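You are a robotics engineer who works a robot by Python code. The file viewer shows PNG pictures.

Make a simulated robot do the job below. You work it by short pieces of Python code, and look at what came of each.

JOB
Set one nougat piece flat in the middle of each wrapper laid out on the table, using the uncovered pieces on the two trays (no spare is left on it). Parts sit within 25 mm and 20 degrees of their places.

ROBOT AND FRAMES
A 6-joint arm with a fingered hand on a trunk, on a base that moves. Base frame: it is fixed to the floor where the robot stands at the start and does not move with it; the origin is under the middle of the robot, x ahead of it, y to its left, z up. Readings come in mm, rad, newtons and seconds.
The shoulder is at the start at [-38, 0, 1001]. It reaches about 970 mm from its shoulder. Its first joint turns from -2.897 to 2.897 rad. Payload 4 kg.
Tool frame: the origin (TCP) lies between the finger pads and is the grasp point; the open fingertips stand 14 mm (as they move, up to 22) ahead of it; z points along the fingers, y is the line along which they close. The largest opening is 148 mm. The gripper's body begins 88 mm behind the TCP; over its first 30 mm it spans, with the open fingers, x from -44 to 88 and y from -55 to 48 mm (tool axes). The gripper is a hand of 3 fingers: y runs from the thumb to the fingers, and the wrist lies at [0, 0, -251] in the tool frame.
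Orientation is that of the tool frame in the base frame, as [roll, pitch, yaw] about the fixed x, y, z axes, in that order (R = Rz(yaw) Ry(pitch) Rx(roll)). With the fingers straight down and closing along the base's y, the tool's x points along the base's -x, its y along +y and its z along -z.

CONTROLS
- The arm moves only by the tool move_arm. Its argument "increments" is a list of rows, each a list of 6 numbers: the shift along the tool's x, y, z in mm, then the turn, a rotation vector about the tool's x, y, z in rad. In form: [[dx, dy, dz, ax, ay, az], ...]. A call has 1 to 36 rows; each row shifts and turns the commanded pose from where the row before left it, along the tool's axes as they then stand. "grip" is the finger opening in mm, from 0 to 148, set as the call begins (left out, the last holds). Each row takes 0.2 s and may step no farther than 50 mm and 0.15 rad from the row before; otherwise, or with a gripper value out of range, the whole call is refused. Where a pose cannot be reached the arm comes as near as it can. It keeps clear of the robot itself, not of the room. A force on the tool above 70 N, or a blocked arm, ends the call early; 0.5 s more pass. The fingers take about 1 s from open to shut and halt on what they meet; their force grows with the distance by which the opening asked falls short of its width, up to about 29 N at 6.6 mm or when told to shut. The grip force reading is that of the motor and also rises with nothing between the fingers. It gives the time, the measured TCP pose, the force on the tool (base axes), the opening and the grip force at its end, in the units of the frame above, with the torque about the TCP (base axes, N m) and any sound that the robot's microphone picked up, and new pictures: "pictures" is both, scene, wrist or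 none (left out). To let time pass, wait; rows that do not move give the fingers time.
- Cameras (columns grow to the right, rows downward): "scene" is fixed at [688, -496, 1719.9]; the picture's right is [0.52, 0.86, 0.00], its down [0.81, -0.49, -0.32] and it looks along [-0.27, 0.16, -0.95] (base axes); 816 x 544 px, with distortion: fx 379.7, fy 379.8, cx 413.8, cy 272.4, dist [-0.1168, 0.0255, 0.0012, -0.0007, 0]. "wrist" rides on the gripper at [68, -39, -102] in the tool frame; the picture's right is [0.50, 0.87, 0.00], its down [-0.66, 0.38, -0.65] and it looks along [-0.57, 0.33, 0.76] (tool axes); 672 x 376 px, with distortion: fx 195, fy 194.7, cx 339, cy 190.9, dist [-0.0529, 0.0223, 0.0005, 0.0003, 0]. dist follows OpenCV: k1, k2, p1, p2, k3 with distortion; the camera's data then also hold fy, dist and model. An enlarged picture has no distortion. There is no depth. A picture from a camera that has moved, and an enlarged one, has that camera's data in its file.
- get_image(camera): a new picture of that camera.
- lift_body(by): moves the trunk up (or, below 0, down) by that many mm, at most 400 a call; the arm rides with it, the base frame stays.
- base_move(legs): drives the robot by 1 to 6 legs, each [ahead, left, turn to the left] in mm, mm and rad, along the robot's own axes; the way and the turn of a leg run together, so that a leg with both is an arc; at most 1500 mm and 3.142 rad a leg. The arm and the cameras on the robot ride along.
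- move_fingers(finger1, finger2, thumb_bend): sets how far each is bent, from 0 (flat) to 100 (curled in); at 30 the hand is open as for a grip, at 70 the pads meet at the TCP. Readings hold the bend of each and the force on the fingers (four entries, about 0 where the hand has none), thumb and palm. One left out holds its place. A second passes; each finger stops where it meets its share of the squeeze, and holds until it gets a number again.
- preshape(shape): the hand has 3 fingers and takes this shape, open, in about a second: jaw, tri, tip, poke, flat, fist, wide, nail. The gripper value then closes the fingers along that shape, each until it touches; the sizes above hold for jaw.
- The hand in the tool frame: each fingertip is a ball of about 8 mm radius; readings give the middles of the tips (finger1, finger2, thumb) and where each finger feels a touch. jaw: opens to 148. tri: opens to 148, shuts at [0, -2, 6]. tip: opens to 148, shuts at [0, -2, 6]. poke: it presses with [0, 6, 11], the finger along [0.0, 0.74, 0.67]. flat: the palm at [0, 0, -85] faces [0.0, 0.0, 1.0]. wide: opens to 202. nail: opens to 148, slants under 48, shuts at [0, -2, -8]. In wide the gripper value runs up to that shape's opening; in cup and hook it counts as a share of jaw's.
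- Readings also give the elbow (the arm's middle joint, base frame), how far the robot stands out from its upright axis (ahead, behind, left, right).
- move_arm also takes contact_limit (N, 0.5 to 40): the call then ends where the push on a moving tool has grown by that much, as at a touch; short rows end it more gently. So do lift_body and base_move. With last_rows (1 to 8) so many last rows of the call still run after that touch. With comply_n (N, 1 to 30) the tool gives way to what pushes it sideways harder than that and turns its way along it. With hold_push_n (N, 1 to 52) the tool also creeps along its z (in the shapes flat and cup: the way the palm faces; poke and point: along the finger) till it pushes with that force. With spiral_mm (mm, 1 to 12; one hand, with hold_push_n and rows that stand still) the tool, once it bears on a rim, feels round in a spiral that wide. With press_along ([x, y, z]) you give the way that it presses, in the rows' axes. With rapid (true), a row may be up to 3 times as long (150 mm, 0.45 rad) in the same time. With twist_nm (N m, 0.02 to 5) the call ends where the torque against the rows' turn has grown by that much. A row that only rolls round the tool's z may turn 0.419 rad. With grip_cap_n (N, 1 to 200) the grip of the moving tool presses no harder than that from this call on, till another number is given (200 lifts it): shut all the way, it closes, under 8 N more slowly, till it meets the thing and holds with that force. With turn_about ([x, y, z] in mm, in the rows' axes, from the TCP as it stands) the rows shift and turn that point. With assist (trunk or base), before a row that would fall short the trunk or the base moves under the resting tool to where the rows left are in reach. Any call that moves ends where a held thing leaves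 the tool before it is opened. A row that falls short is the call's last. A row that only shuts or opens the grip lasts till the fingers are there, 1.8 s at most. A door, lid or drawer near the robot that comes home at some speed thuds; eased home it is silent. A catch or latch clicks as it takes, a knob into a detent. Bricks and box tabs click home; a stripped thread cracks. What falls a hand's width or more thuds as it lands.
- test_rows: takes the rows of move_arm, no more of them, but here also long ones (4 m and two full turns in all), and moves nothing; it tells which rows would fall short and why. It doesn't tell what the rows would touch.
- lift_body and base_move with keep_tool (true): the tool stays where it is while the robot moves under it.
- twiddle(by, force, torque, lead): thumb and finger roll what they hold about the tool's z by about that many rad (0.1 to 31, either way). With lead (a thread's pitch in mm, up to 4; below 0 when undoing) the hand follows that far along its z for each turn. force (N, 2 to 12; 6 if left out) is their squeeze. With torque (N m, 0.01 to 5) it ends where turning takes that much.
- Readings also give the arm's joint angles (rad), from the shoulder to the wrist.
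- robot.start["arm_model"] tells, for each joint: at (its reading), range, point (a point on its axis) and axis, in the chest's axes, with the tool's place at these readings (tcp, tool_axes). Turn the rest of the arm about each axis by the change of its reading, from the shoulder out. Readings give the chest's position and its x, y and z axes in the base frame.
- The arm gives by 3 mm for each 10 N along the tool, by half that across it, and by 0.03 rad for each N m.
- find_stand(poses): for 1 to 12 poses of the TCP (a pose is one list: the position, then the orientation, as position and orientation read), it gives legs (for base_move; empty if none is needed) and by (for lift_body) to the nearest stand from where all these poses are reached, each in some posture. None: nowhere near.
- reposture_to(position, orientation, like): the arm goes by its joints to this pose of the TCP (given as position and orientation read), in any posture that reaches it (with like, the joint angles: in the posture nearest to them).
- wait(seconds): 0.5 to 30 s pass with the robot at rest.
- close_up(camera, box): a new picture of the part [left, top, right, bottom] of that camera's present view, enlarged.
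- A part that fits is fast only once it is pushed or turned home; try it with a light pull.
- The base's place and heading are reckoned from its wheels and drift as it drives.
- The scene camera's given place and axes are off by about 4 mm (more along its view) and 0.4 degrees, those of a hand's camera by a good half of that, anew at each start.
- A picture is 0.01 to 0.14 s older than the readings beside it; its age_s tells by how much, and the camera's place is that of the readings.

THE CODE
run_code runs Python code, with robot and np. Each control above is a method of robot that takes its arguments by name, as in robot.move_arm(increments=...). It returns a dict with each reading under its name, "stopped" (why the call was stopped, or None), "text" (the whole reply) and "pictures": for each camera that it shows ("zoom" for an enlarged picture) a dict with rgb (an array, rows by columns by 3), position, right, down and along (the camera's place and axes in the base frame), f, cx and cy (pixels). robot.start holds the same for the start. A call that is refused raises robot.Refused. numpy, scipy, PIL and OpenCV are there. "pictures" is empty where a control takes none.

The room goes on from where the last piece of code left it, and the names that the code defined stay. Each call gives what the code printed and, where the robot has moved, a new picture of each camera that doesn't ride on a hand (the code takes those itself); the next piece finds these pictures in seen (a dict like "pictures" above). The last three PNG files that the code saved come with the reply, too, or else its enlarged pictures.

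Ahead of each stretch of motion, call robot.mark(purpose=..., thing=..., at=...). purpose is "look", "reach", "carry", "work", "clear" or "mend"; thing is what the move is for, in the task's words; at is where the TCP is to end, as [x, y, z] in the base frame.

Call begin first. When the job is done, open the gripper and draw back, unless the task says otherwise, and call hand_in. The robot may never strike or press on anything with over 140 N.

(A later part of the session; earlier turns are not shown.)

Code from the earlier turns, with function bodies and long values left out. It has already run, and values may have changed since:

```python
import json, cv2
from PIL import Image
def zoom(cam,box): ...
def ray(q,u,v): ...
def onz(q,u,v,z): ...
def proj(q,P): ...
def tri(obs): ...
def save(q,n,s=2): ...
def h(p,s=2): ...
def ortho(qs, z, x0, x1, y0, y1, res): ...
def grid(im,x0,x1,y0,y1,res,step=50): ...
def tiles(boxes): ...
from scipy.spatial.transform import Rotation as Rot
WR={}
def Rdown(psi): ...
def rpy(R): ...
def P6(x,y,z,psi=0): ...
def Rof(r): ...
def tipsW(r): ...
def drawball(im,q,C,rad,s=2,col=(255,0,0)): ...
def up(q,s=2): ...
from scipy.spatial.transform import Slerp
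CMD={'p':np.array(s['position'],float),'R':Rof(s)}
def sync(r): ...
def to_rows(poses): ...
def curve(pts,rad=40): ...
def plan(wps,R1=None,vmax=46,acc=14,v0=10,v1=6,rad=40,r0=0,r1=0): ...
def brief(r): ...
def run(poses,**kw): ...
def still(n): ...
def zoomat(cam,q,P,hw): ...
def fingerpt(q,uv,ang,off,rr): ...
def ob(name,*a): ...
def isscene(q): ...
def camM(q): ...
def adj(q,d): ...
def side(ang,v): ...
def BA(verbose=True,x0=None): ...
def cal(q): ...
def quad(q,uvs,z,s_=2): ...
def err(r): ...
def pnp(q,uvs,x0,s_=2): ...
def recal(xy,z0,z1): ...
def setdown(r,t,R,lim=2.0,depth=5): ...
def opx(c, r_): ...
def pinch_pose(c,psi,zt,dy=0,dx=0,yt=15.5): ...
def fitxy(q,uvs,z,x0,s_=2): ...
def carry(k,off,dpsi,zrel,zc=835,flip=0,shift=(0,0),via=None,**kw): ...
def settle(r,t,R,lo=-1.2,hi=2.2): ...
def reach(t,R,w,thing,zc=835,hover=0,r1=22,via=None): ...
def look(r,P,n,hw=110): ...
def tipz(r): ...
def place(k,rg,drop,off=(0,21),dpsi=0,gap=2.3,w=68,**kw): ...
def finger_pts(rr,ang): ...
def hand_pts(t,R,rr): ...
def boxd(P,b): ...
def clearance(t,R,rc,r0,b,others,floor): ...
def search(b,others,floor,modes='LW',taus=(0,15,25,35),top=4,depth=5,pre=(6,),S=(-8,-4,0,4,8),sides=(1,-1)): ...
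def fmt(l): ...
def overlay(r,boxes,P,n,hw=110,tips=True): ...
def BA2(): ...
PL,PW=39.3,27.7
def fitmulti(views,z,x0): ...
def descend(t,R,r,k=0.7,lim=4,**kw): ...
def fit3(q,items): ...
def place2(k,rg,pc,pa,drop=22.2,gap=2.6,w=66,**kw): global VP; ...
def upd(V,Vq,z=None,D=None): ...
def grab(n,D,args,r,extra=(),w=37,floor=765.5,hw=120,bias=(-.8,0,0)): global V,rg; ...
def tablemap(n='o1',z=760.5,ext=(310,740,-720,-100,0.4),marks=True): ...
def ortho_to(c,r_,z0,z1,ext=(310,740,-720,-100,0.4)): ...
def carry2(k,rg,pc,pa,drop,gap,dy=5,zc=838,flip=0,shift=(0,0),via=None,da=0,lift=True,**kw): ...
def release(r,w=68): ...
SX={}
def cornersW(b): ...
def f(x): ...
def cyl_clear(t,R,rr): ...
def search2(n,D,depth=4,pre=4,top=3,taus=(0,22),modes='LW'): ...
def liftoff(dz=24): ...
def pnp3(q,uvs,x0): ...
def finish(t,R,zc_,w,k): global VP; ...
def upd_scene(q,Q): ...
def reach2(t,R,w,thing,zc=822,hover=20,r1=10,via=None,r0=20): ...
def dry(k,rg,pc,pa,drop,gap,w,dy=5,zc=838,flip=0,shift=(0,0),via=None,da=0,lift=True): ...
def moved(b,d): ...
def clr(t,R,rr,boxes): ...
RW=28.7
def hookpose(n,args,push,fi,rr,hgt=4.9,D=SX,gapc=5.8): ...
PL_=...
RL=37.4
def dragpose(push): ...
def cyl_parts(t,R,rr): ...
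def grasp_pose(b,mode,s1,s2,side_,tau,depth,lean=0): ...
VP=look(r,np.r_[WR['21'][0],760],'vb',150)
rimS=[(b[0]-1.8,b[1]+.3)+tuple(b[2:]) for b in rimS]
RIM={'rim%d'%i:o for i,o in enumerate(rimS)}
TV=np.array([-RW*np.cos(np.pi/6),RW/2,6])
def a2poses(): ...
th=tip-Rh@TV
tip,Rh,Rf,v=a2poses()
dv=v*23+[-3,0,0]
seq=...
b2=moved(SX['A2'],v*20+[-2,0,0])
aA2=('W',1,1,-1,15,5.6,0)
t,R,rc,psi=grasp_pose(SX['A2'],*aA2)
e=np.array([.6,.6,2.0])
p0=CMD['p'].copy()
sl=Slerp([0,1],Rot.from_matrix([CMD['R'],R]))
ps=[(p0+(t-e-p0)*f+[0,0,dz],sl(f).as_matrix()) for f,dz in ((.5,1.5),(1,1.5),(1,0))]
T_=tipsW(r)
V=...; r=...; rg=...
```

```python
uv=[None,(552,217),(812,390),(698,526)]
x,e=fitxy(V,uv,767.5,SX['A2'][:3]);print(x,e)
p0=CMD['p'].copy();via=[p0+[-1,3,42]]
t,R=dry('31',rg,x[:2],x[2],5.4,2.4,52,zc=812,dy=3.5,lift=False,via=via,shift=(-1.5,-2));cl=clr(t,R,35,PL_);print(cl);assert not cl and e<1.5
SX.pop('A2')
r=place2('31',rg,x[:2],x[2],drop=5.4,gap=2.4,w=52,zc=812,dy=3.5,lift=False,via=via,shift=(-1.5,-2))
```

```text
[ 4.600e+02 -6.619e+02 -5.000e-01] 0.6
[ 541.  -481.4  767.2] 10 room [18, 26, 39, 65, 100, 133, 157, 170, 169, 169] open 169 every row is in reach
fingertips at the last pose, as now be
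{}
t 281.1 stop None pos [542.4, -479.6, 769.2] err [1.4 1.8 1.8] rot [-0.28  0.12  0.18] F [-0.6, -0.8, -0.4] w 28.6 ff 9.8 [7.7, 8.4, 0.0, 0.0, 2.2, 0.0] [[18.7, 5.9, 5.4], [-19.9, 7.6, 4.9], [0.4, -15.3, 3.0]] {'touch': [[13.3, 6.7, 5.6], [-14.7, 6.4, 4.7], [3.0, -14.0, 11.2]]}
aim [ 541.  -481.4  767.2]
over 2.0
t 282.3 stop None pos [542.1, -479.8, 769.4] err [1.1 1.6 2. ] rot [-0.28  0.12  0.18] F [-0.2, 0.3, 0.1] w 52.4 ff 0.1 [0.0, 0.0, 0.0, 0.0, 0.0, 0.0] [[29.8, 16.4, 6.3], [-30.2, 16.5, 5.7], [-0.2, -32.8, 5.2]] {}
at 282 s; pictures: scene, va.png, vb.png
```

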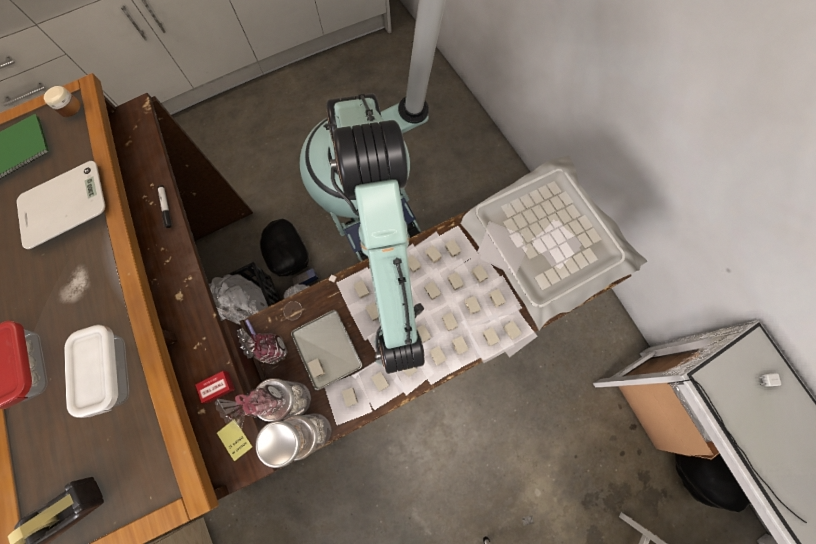

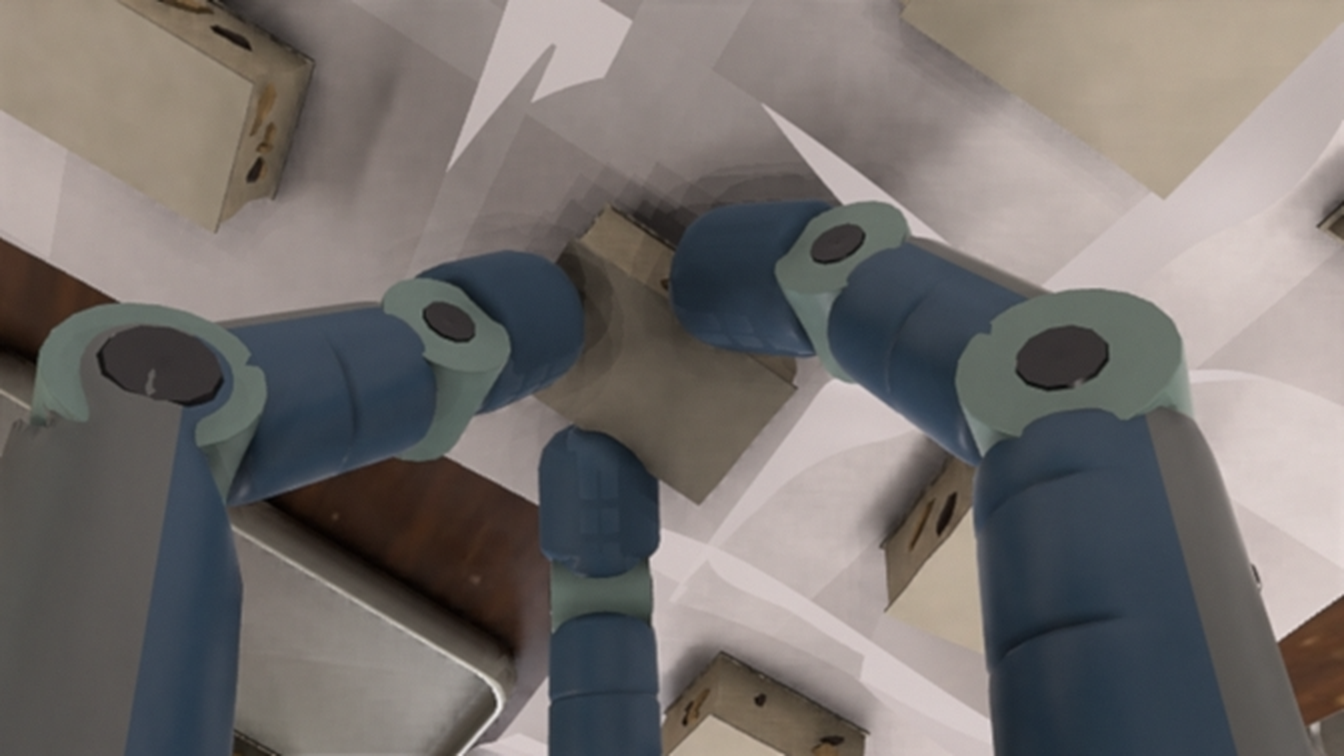

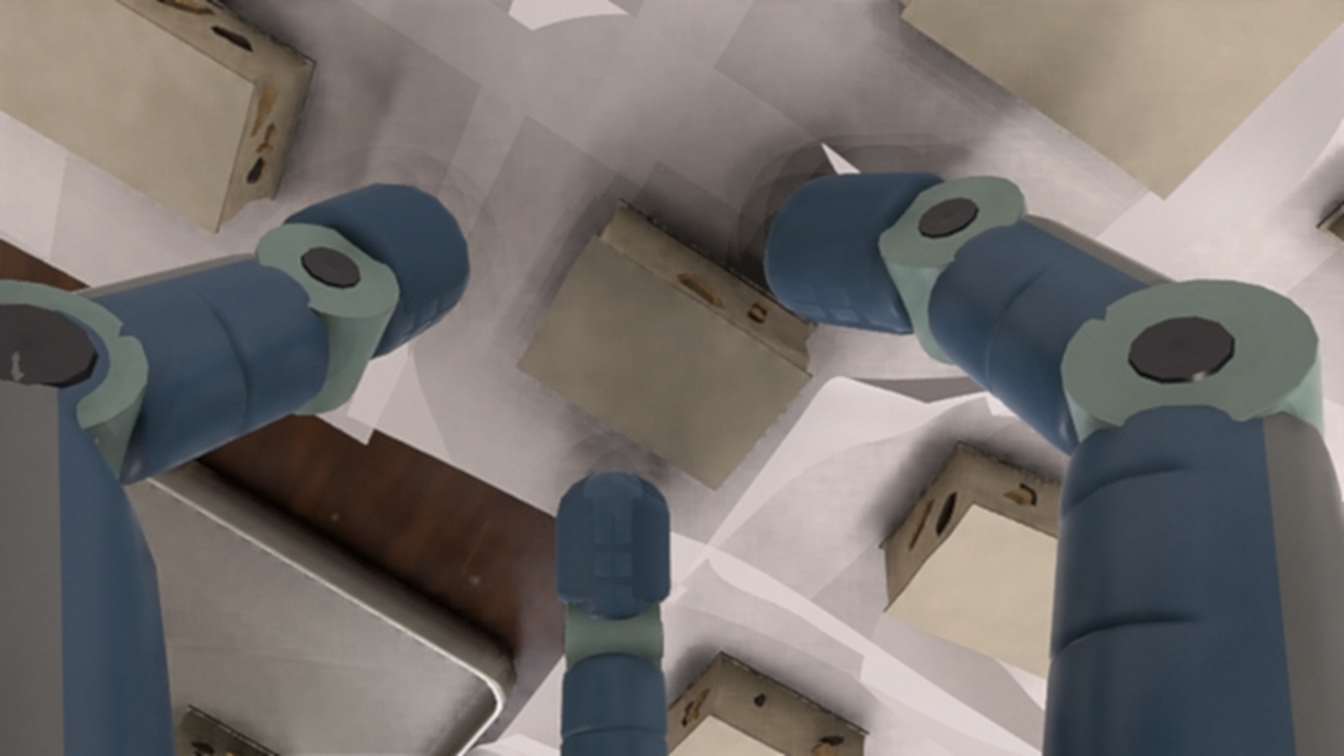

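```python
uv=[(516,365),(598,236),(811,376),(714,491)]
x,e=fitxy(VP,uv,760,(550,-482,-3));print(x,e,WR['31'][:2],pnp(VP,uv,[550,-482,760,0,0,-3]));PL_['p31']=(*x,760)
aA3=('L',4,4,-1,0,5.2,0)
t,R,rc,psi=grasp_pose(SX['A3'],*aA3);print(t.round(1),psi,clr(t,R,RL,{**SX,**RIM}),cyl_parts(t,R,RL))
r=reach2(t,R,58,'nougat piece on the small tray',zc=812,hover=22,r0=18,r1=45)
V=overlay(r,[SX['A3']],np.r_[SX['A3'][:2],766],'va',150)
```

```text
[ 549.  -482.3   -2.6] 0.6 (array([ 550.97952774, -482.39906929]), np.float64(-3.0384201511415014)) (array([ 5.489e+02, -4.819e+02,  7.606e+02, -1.900e+00, -5.000e-01,
       -2.500e+00]), np.float64(0.9))
[ 507.9 -663.2  767.3] -183.79999999999998 {'A3': 5.0} [(30, 16), (33, 18), (9, 49), (19, 43), (19, 45)]
least room to the jars and bag 18.2 16
t 285.8 stop None pos [508.8, -662.6, 789.8] err [0.9 0.6 0.5] rot [-0.13  0.3   0.19] F [0.3, 0.1, 0.8] w 57.9 ff 0.1 [0.0, 0.0, 0.1, 0.0, 0.0, 0.0] [[31.6, 17.7, 6.6], [-31.6, 19.1, 6.5], [0.2, -37.2, 6.1]] {}
aim [ 507.9 -663.2  767.3]
at 286 s; pictures: scene, va.png
```

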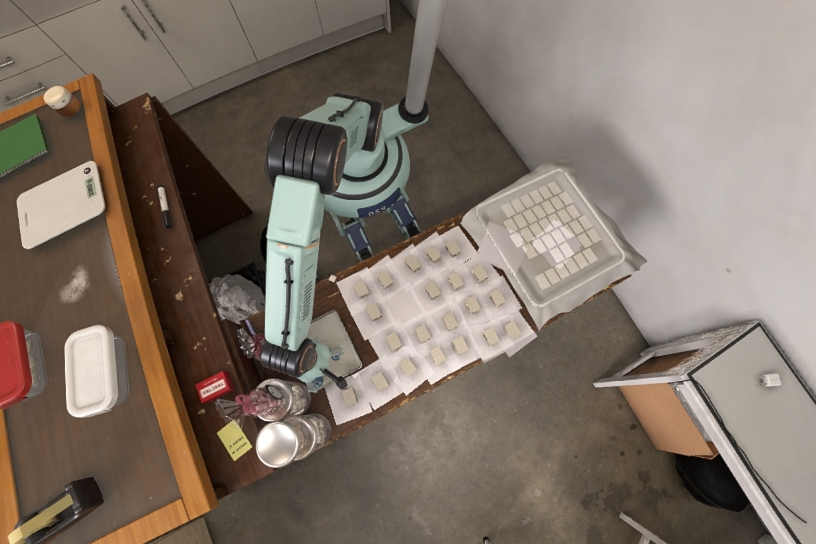

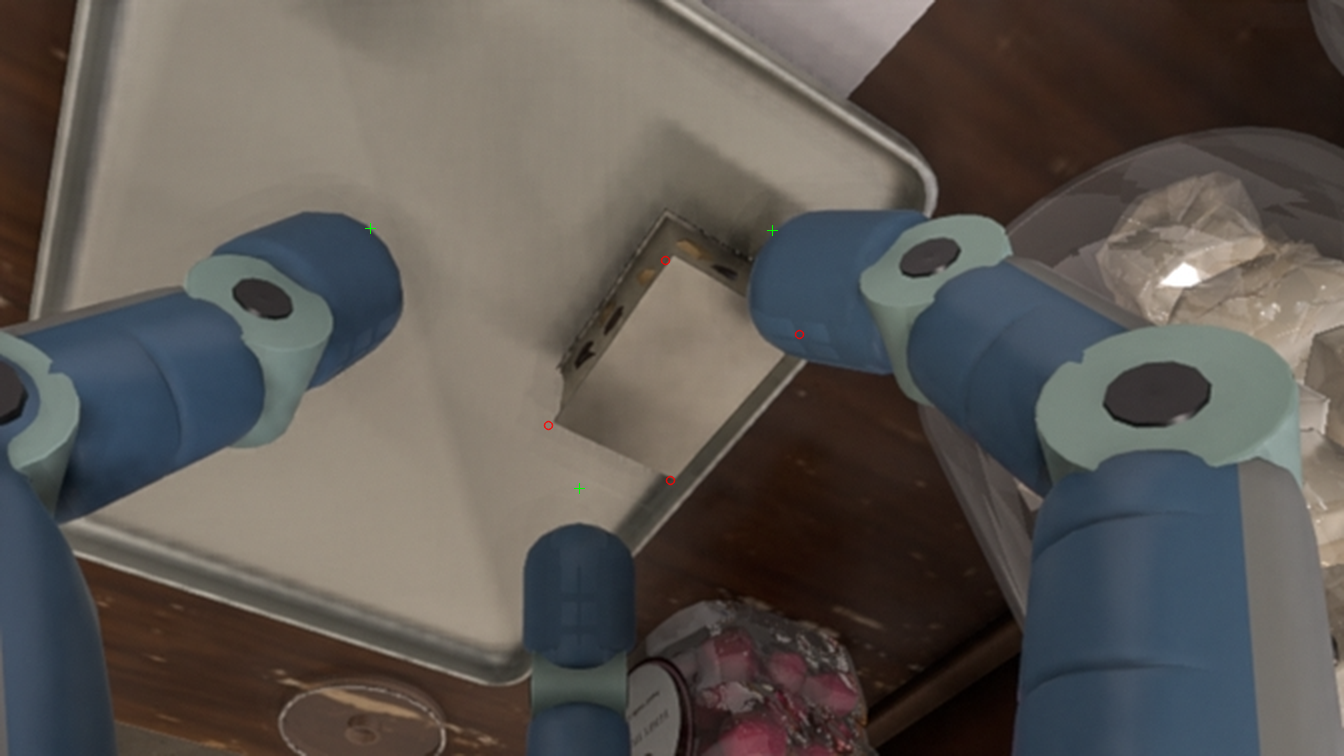

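```python
upd(V,{'A3':[(672,478),(553,422),(673,255),None]},D=SX)
r=grab('A3',SX,aA3,r,rimS,w=34,floor=749,bias=(0,0,-.5),hw=130)
```

```text
A3 (507.5, -682.8, -4.6, 766.5) 0.3
[ 509.  -663.8  767.3] 30.2 -184.6 clear 7.8
t 287.3 stop None pos [510.2, -665.3, 768.0] err [ 1.8 -1.1  1.6] rot [-0.24  0.36  0.13] F [0.6, -0.2, -0.6] w 57.9 ff 0.1 [0.1, 0.1, 0.0, 0.1, 0.0, 0.0] [[31.6, 17.7, 6.6], [-31.6, 19.1, 6.5], [0.2, -37.2, 6.1]] {}
off aim [ 1.2 -1.5  1.2]
t 292.5 stop None pos [510.2, -665.2, 768.0] err [ 1.8 -1.   1.6] rot [-0.24  0.36  0.13] F [1.5, -0.8, 0.2] w 41.4 ff 9.7 [7.7, 7.7, 0.0, 0.0, 0.0, 0.1] [[24.9, 9.5, 5.1], [-26.7, 9.8, 5.6], [0.4, -20.7, 3.2]] {'touch': [[20.1, 8.6, 5.5], [-21.1, 9.4, 4.9], None]}
at 293 s; pictures: scene, va.png, vb.png
```

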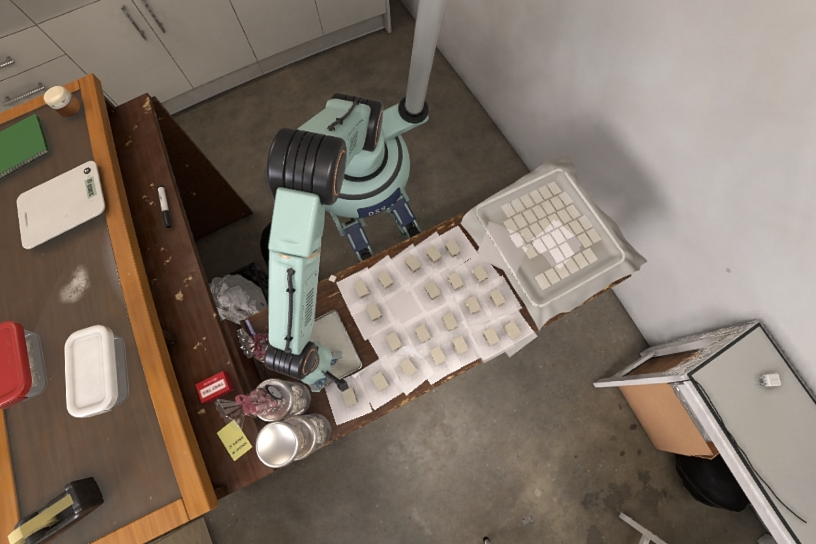

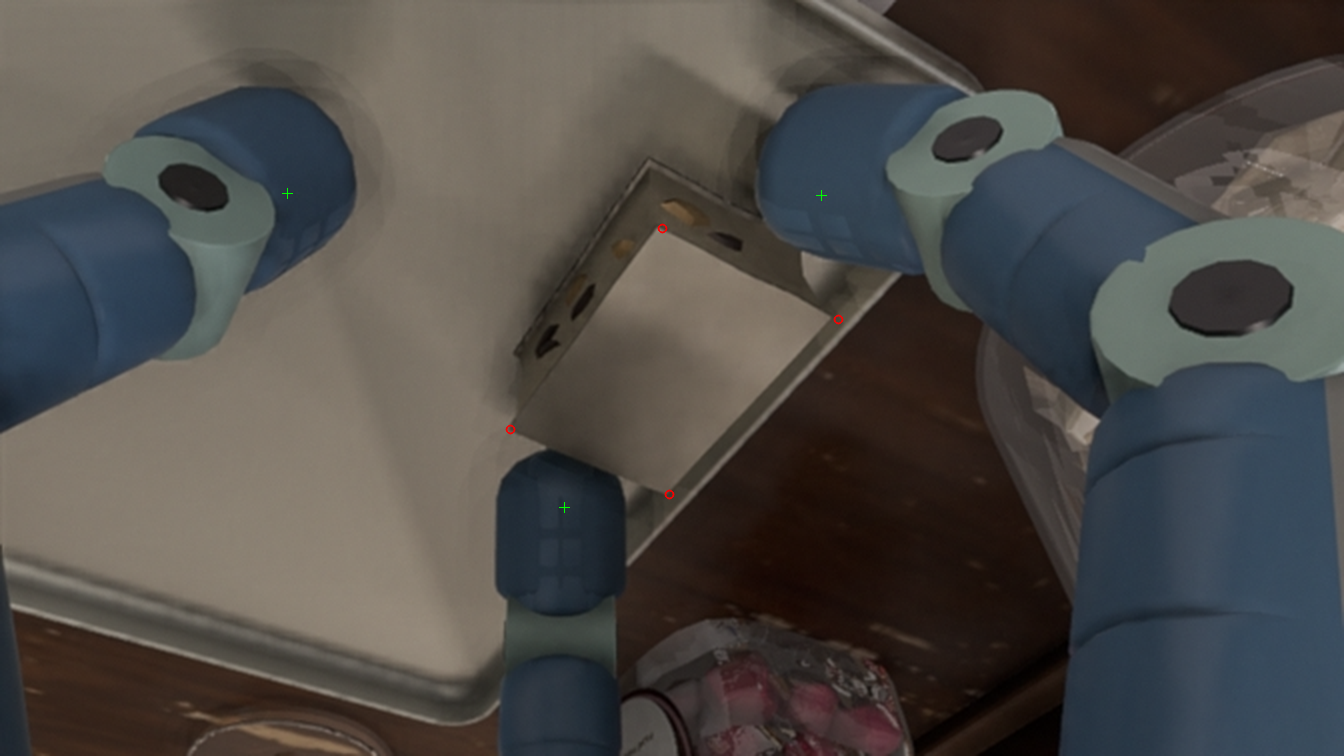

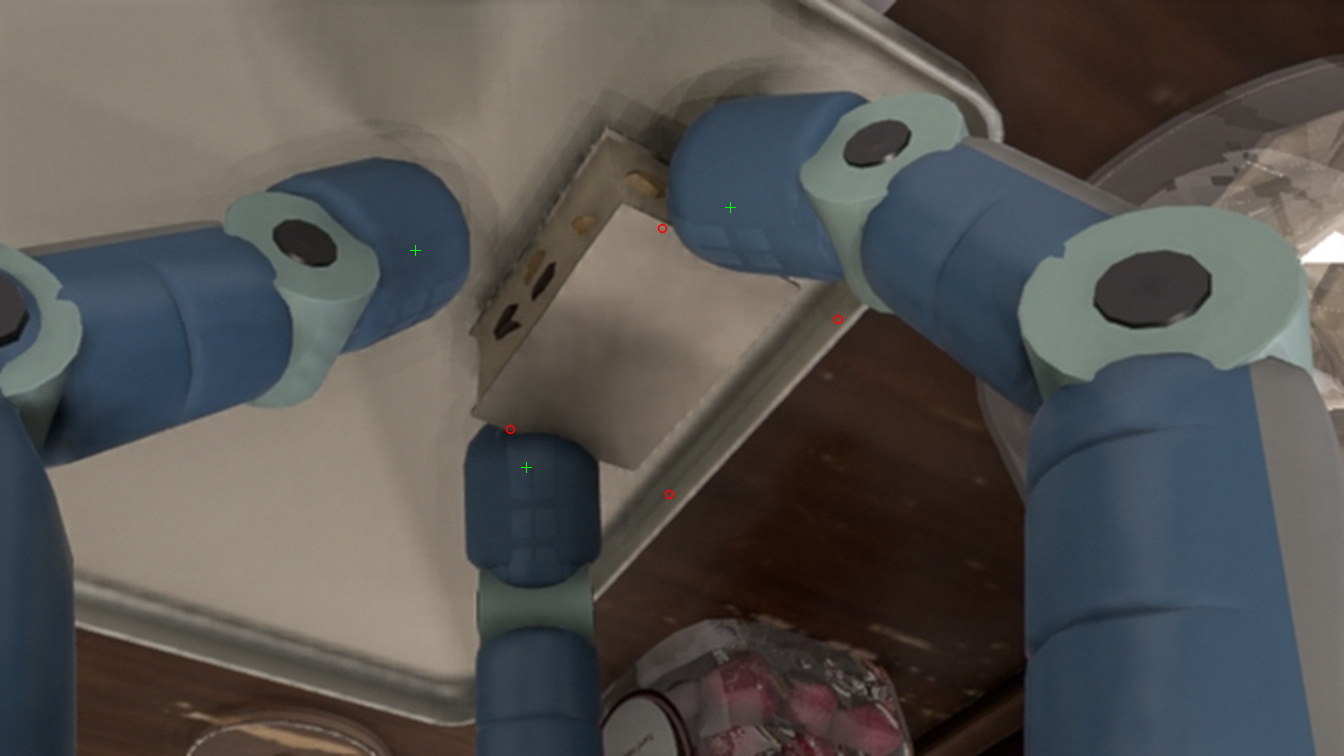

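```python
uv=[(634,471),(473,412),(623,204),(800,286)]
x,e=fitxy(V,uv,767.5,SX['A3'][:3]);print(x,e)
t,R=dry('22',rg,x[:2],x[2],5.4,2.4,64,zc=814);print(clr(t,R,41,PL_),(t+R@np.array([0,-41,6])).round(1))
o,T=tablemap('o1')
```

```text
[ 509.8 -675.7   -3.8] 1.2
[ 481.9 -395.2  765. ] 12 room [15, 20, 40, 75, 117, 157, 199, 238, 268, 283, 283, 283] open 283 every row is in reach
fingertips at the last pose, as now be
{'p23': 4.5} [ 483.5 -354.3  759. ]
at 295 s; pictures: scene, o1.png
```

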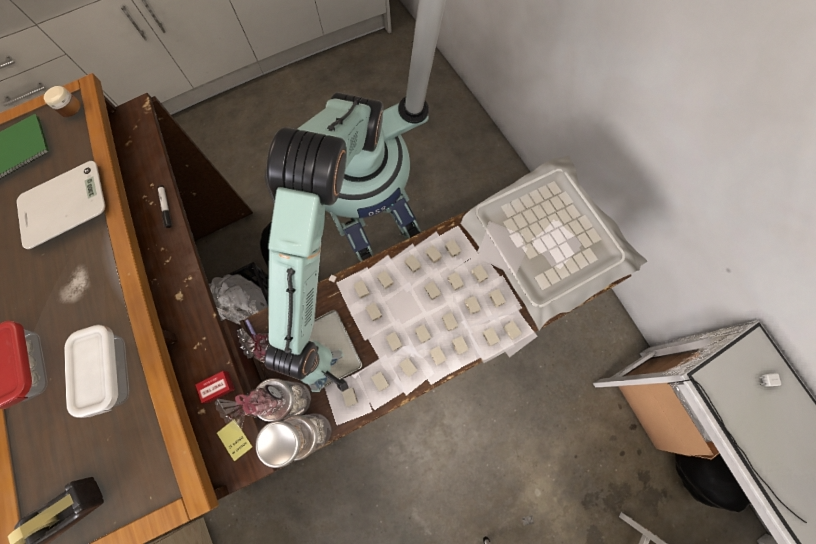

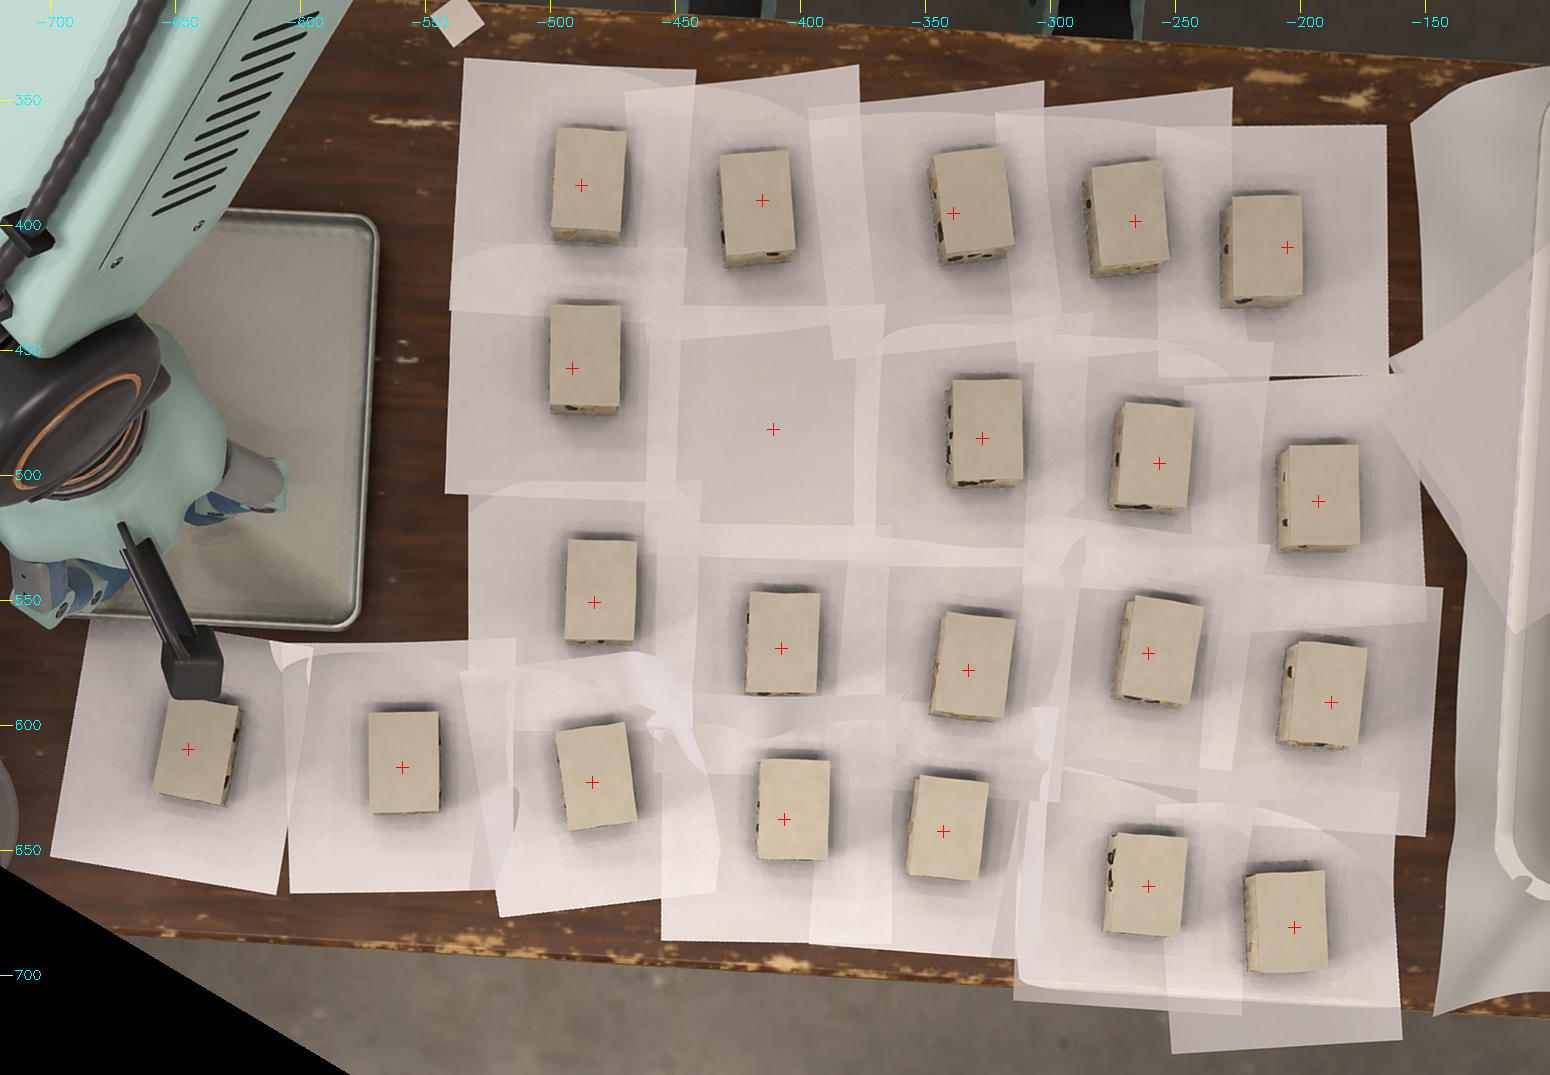

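```python
SX.pop('A3');p0=CMD['p'].copy();via=[p0+[0,4,44]]
r=place2('22',rg,x[:2],x[2],drop=5.4,gap=2.6,w=62,zc=816,shift=(0,-3),lift=False,via=via)
```

```text
t 297.9 stop None pos [482.3, -399.6, 764.9] err [ 0.4 -1.4 -0.5] rot [-0.27 -0.05  0.13] F [0.0, -0.3, 0.3] w 41.4 ff 10.2 [7.5, 7.6, 0.0, 0.1, 0.1, 0.1] [[25.0, 9.6, 3.4], [-26.7, 9.8, 5.6], [0.4, -20.7, 3.2]] {'touch': [[19.9, 9.3, 5.0], [-21.1, 10.3, 4.9], None]}
aim [ 481.9 -398.2  765.2]
over 0.5
t 299.0 stop None pos [482.5, -399.7, 765.0] err [ 0.6 -1.5 -0.4] rot [-0.27 -0.16  0.13] F [-0.1, -1.0, -0.4] w 61.9 ff 0.0 [0.0, 0.0, 0.0, 0.0, 0.1, 0.0] [[33.7, 20.1, 6.4], [-33.8, 19.9, 6.2], [-0.2, -38.4, 5.9]] {}
at 299 s; pictures: scene, va.png, vb.png
```

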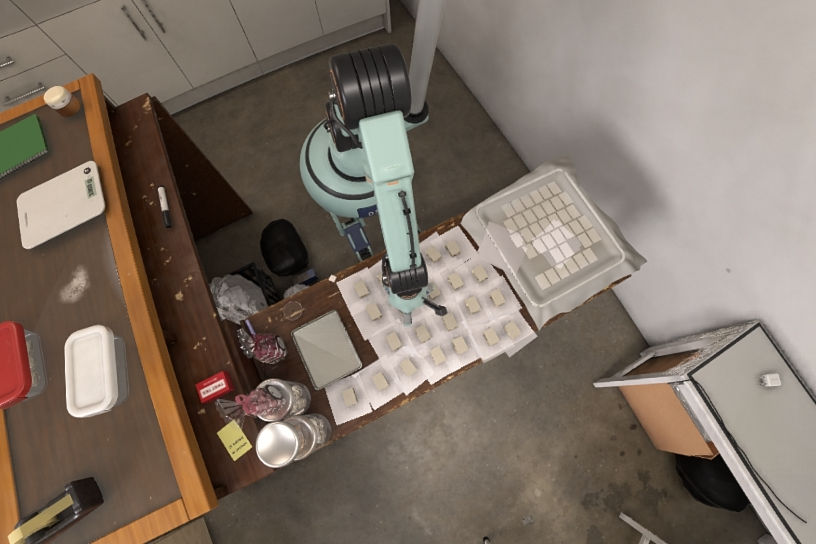

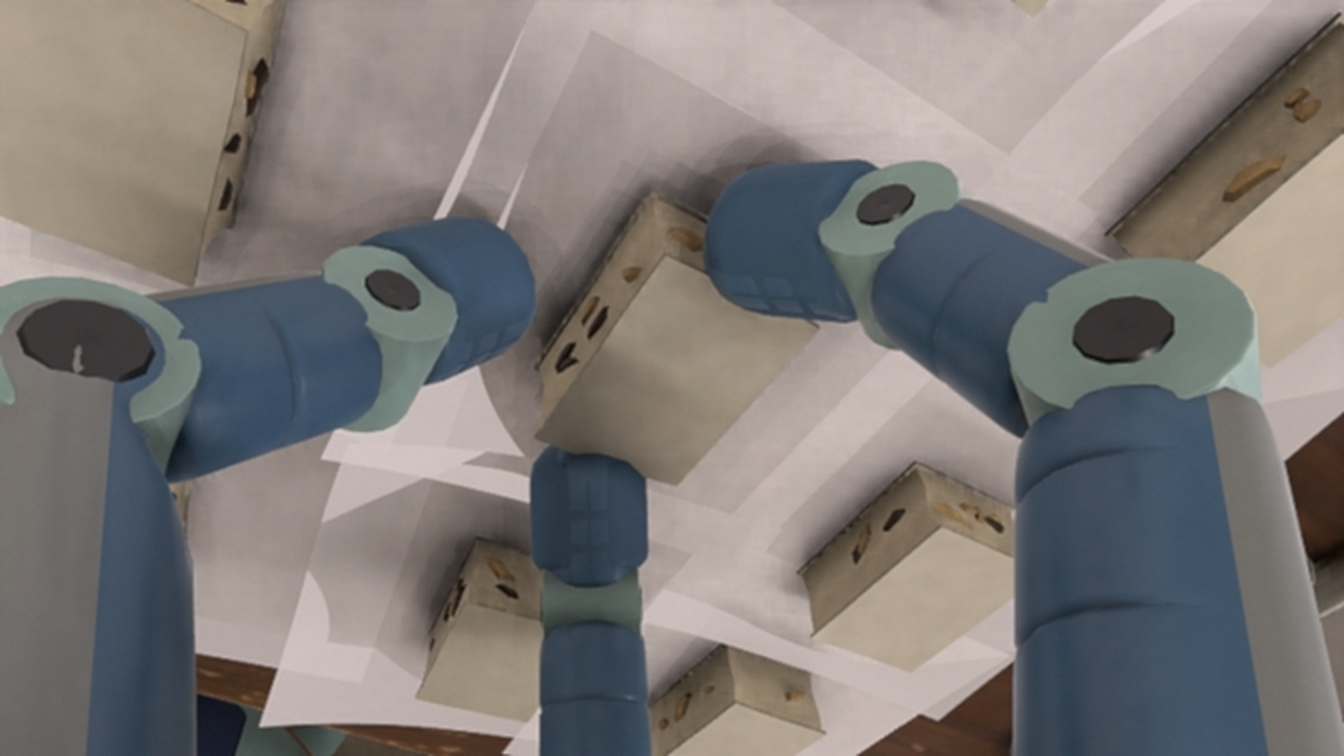

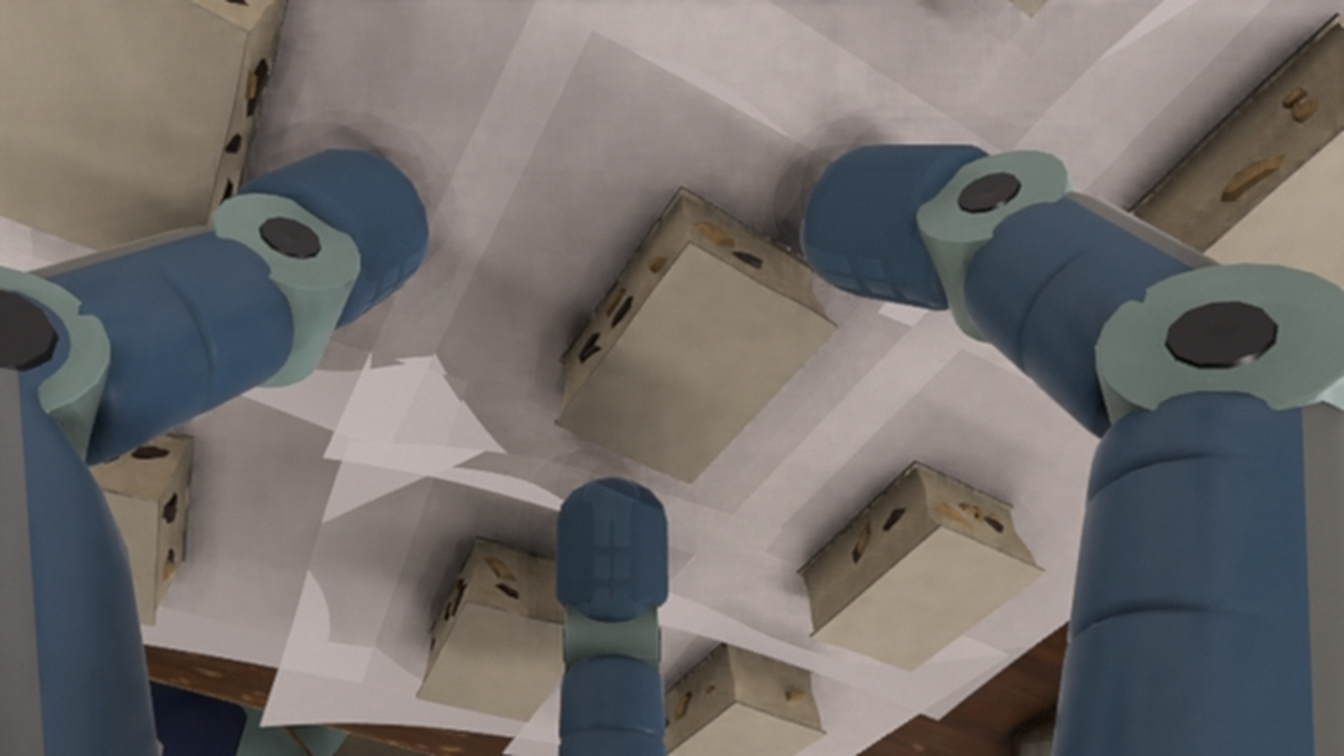

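```python
uv=[(692,483),(556,422),(690,243),(837,324)]
print(fitxy(VP,uv,760,(482,-412,-1)),WR['22'][:2])
p0=CMD['p'].copy();end=np.array([350.,-400,900])
ps=plan([p0+[0,0,85],end],CMD['R'],rad=45,v0=8,v1=5,acc=10)
print(robot.test_rows(increments=to_rows(ps))['text'][:80],[round(a[2]) for a,b in ps])
assert robot.test_rows(increments=to_rows(ps))['text'].startswith('every row')
robot.mark(purpose='clear',thing='nougat piece',at=[float(v_) for v_ in end])
n=next(i for i,(a,b) in enumerate(ps) if a[2]>p0[2]+28)+1
r=run(ps[:n]);r=run(ps[n:],grip=110,pictures='wrist')
o,T=tablemap('o1',ext=(310,740,-720,-100,0.4))
```

```text
(array([ 483.6, -413.7,   -3.2]), np.float64(0.5)) (array([ 481.71139511, -410.73116198]), np.float64(-1.4528247673423706))
every row is in reach
fingertips at the last pose, as now bent (base frame): [[3 [777, 796, 824, 854, 871, 883, 891, 897, 900]
t 299.9 stop None pos [484.2, -397.8, 798.3] err [2.3 0.4 1.9] rot [-0.27 -0.16  0.13] F [0.3, 0.8, -1.0] w 61.9 ff 0.1 [0.0, 0.0, 0.0, 0.0, 0.0, 0.0] [[33.7, 20.1, 6.4], [-33.8, 19.9, 6.2], [-0.2, -38.4, 5.9]] {}
t 301.7 stop None pos [350.2, -399.7, 899.7] err [ 0.2  0.3 -0.3] rot [-0.33 -0.16  0.08] F [-0.2, 0.3, 0.5] w 107.8 ff 0.1 [0.0, 0.0, 0.0, 0.1, 0.1, 0.0] [[55.2, 32.2, 6.0], [-55.2, 31.9, 5.7], [-0.3, -63.0, 5.8]] {}
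at 302 s; pictures: scene, o1.png
```

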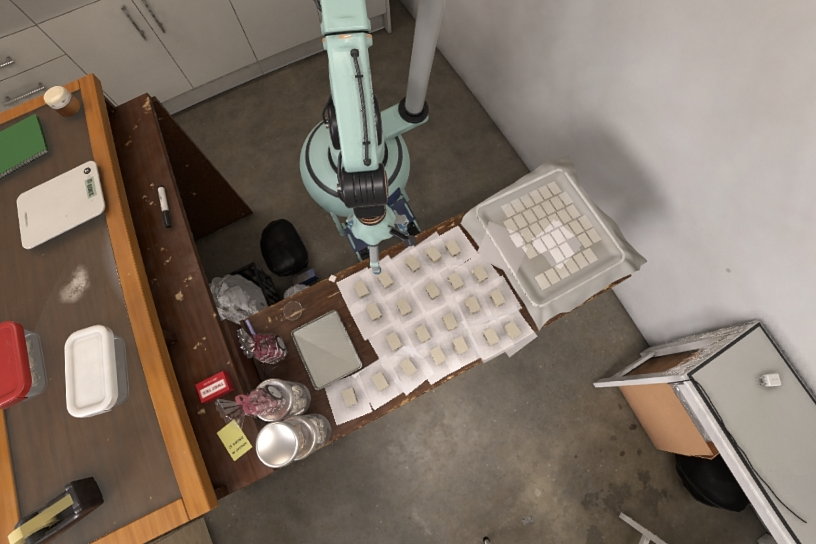

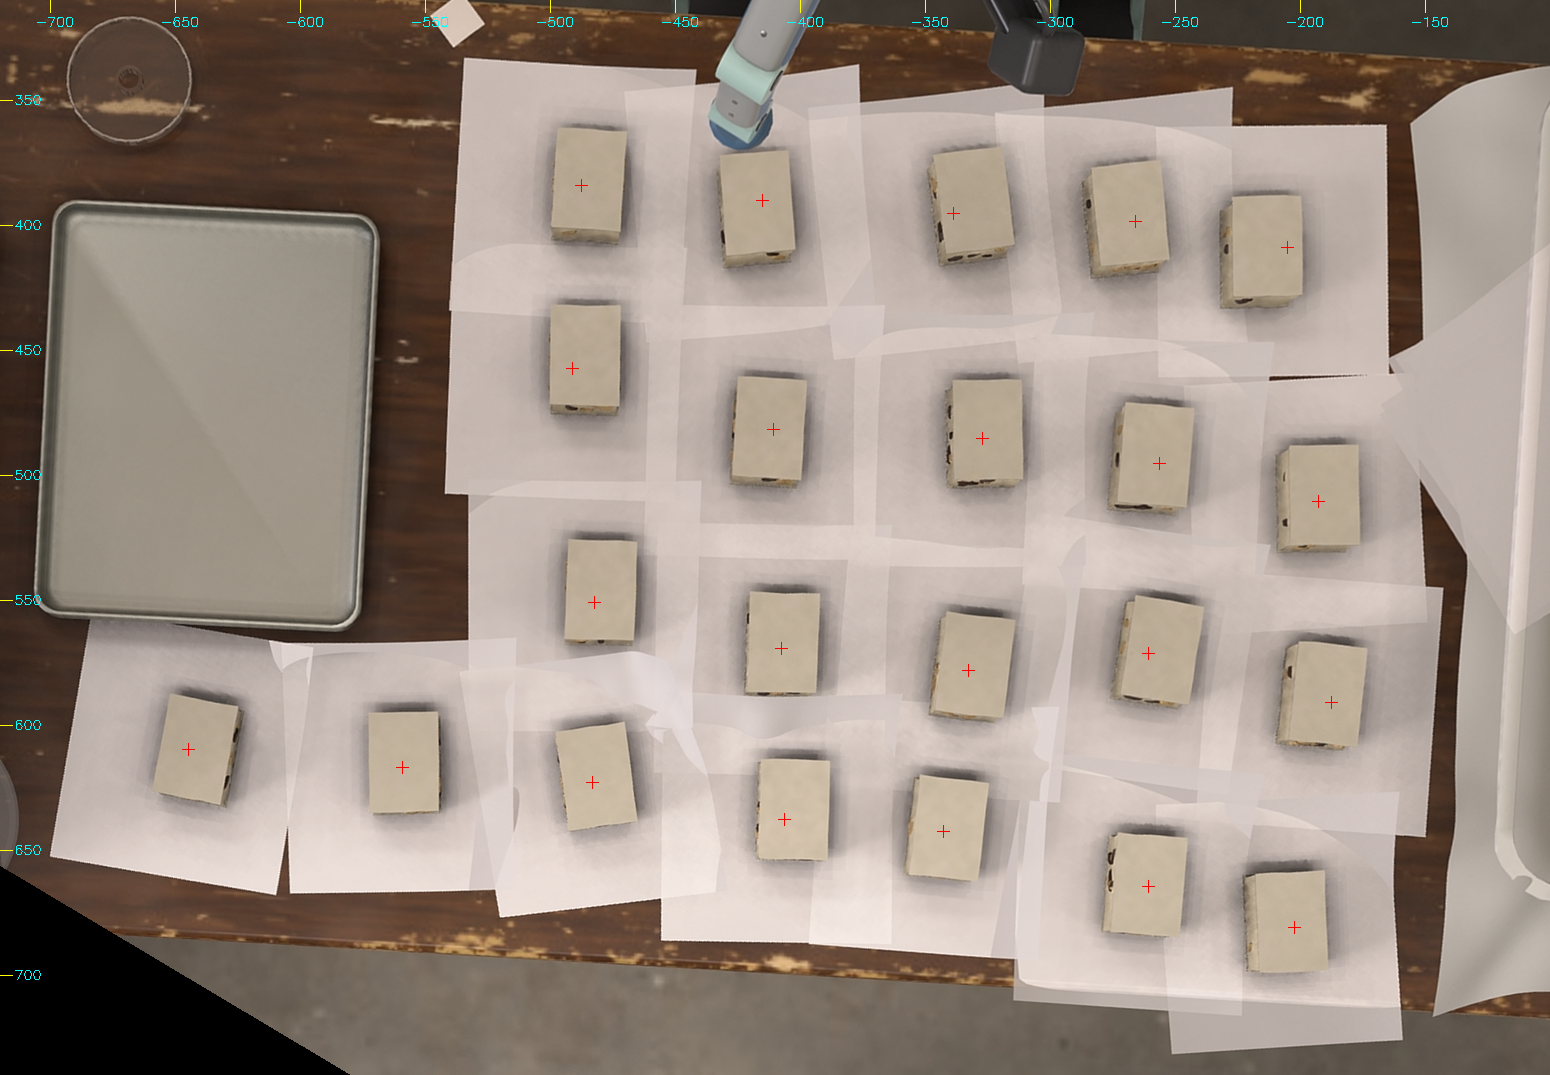

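```python
q=zoom('scene',[455,155,655,335]);save(q,'va')
a=robot.start['pictures']['scene']['rgb'];b=robot.get_image(camera='scene')['pictures']['scene']['rgb']
box=(slice(140,490),slice(180,670))
im=np.vstack([cv2.resize(np.ascontiguousarray(z[box]),None,fx=2.2,fy=2.2,interpolation=cv2.INTER_CUBIC) for z in (a,b)])
Image.fromarray(im).save('vb.png')
ext=(310,740,-720,-100,0.4);o2=ortho(T,744.5,*ext).astype(float)
g_=np.clip((o2.mean(2)-165)*255/70,0,255).astype(np.uint8);im=cv2.cvtColor(g_,cv2.COLOR_GRAY2RGB)
for k,(c_,a_,cr) in WR.items():
    cv2.polylines(im,[np.array([[(P[1]-ext[2])/ext[4],(P[0]-ext[0])/ext[4]] for P in np.array(cr)]).astype(np.int32)],True,(255,60,0),1)
Image.fromarray(im).save('o2.png')
```

```text
at 302 s; pictures: va.png, vb.png, o2.png
```

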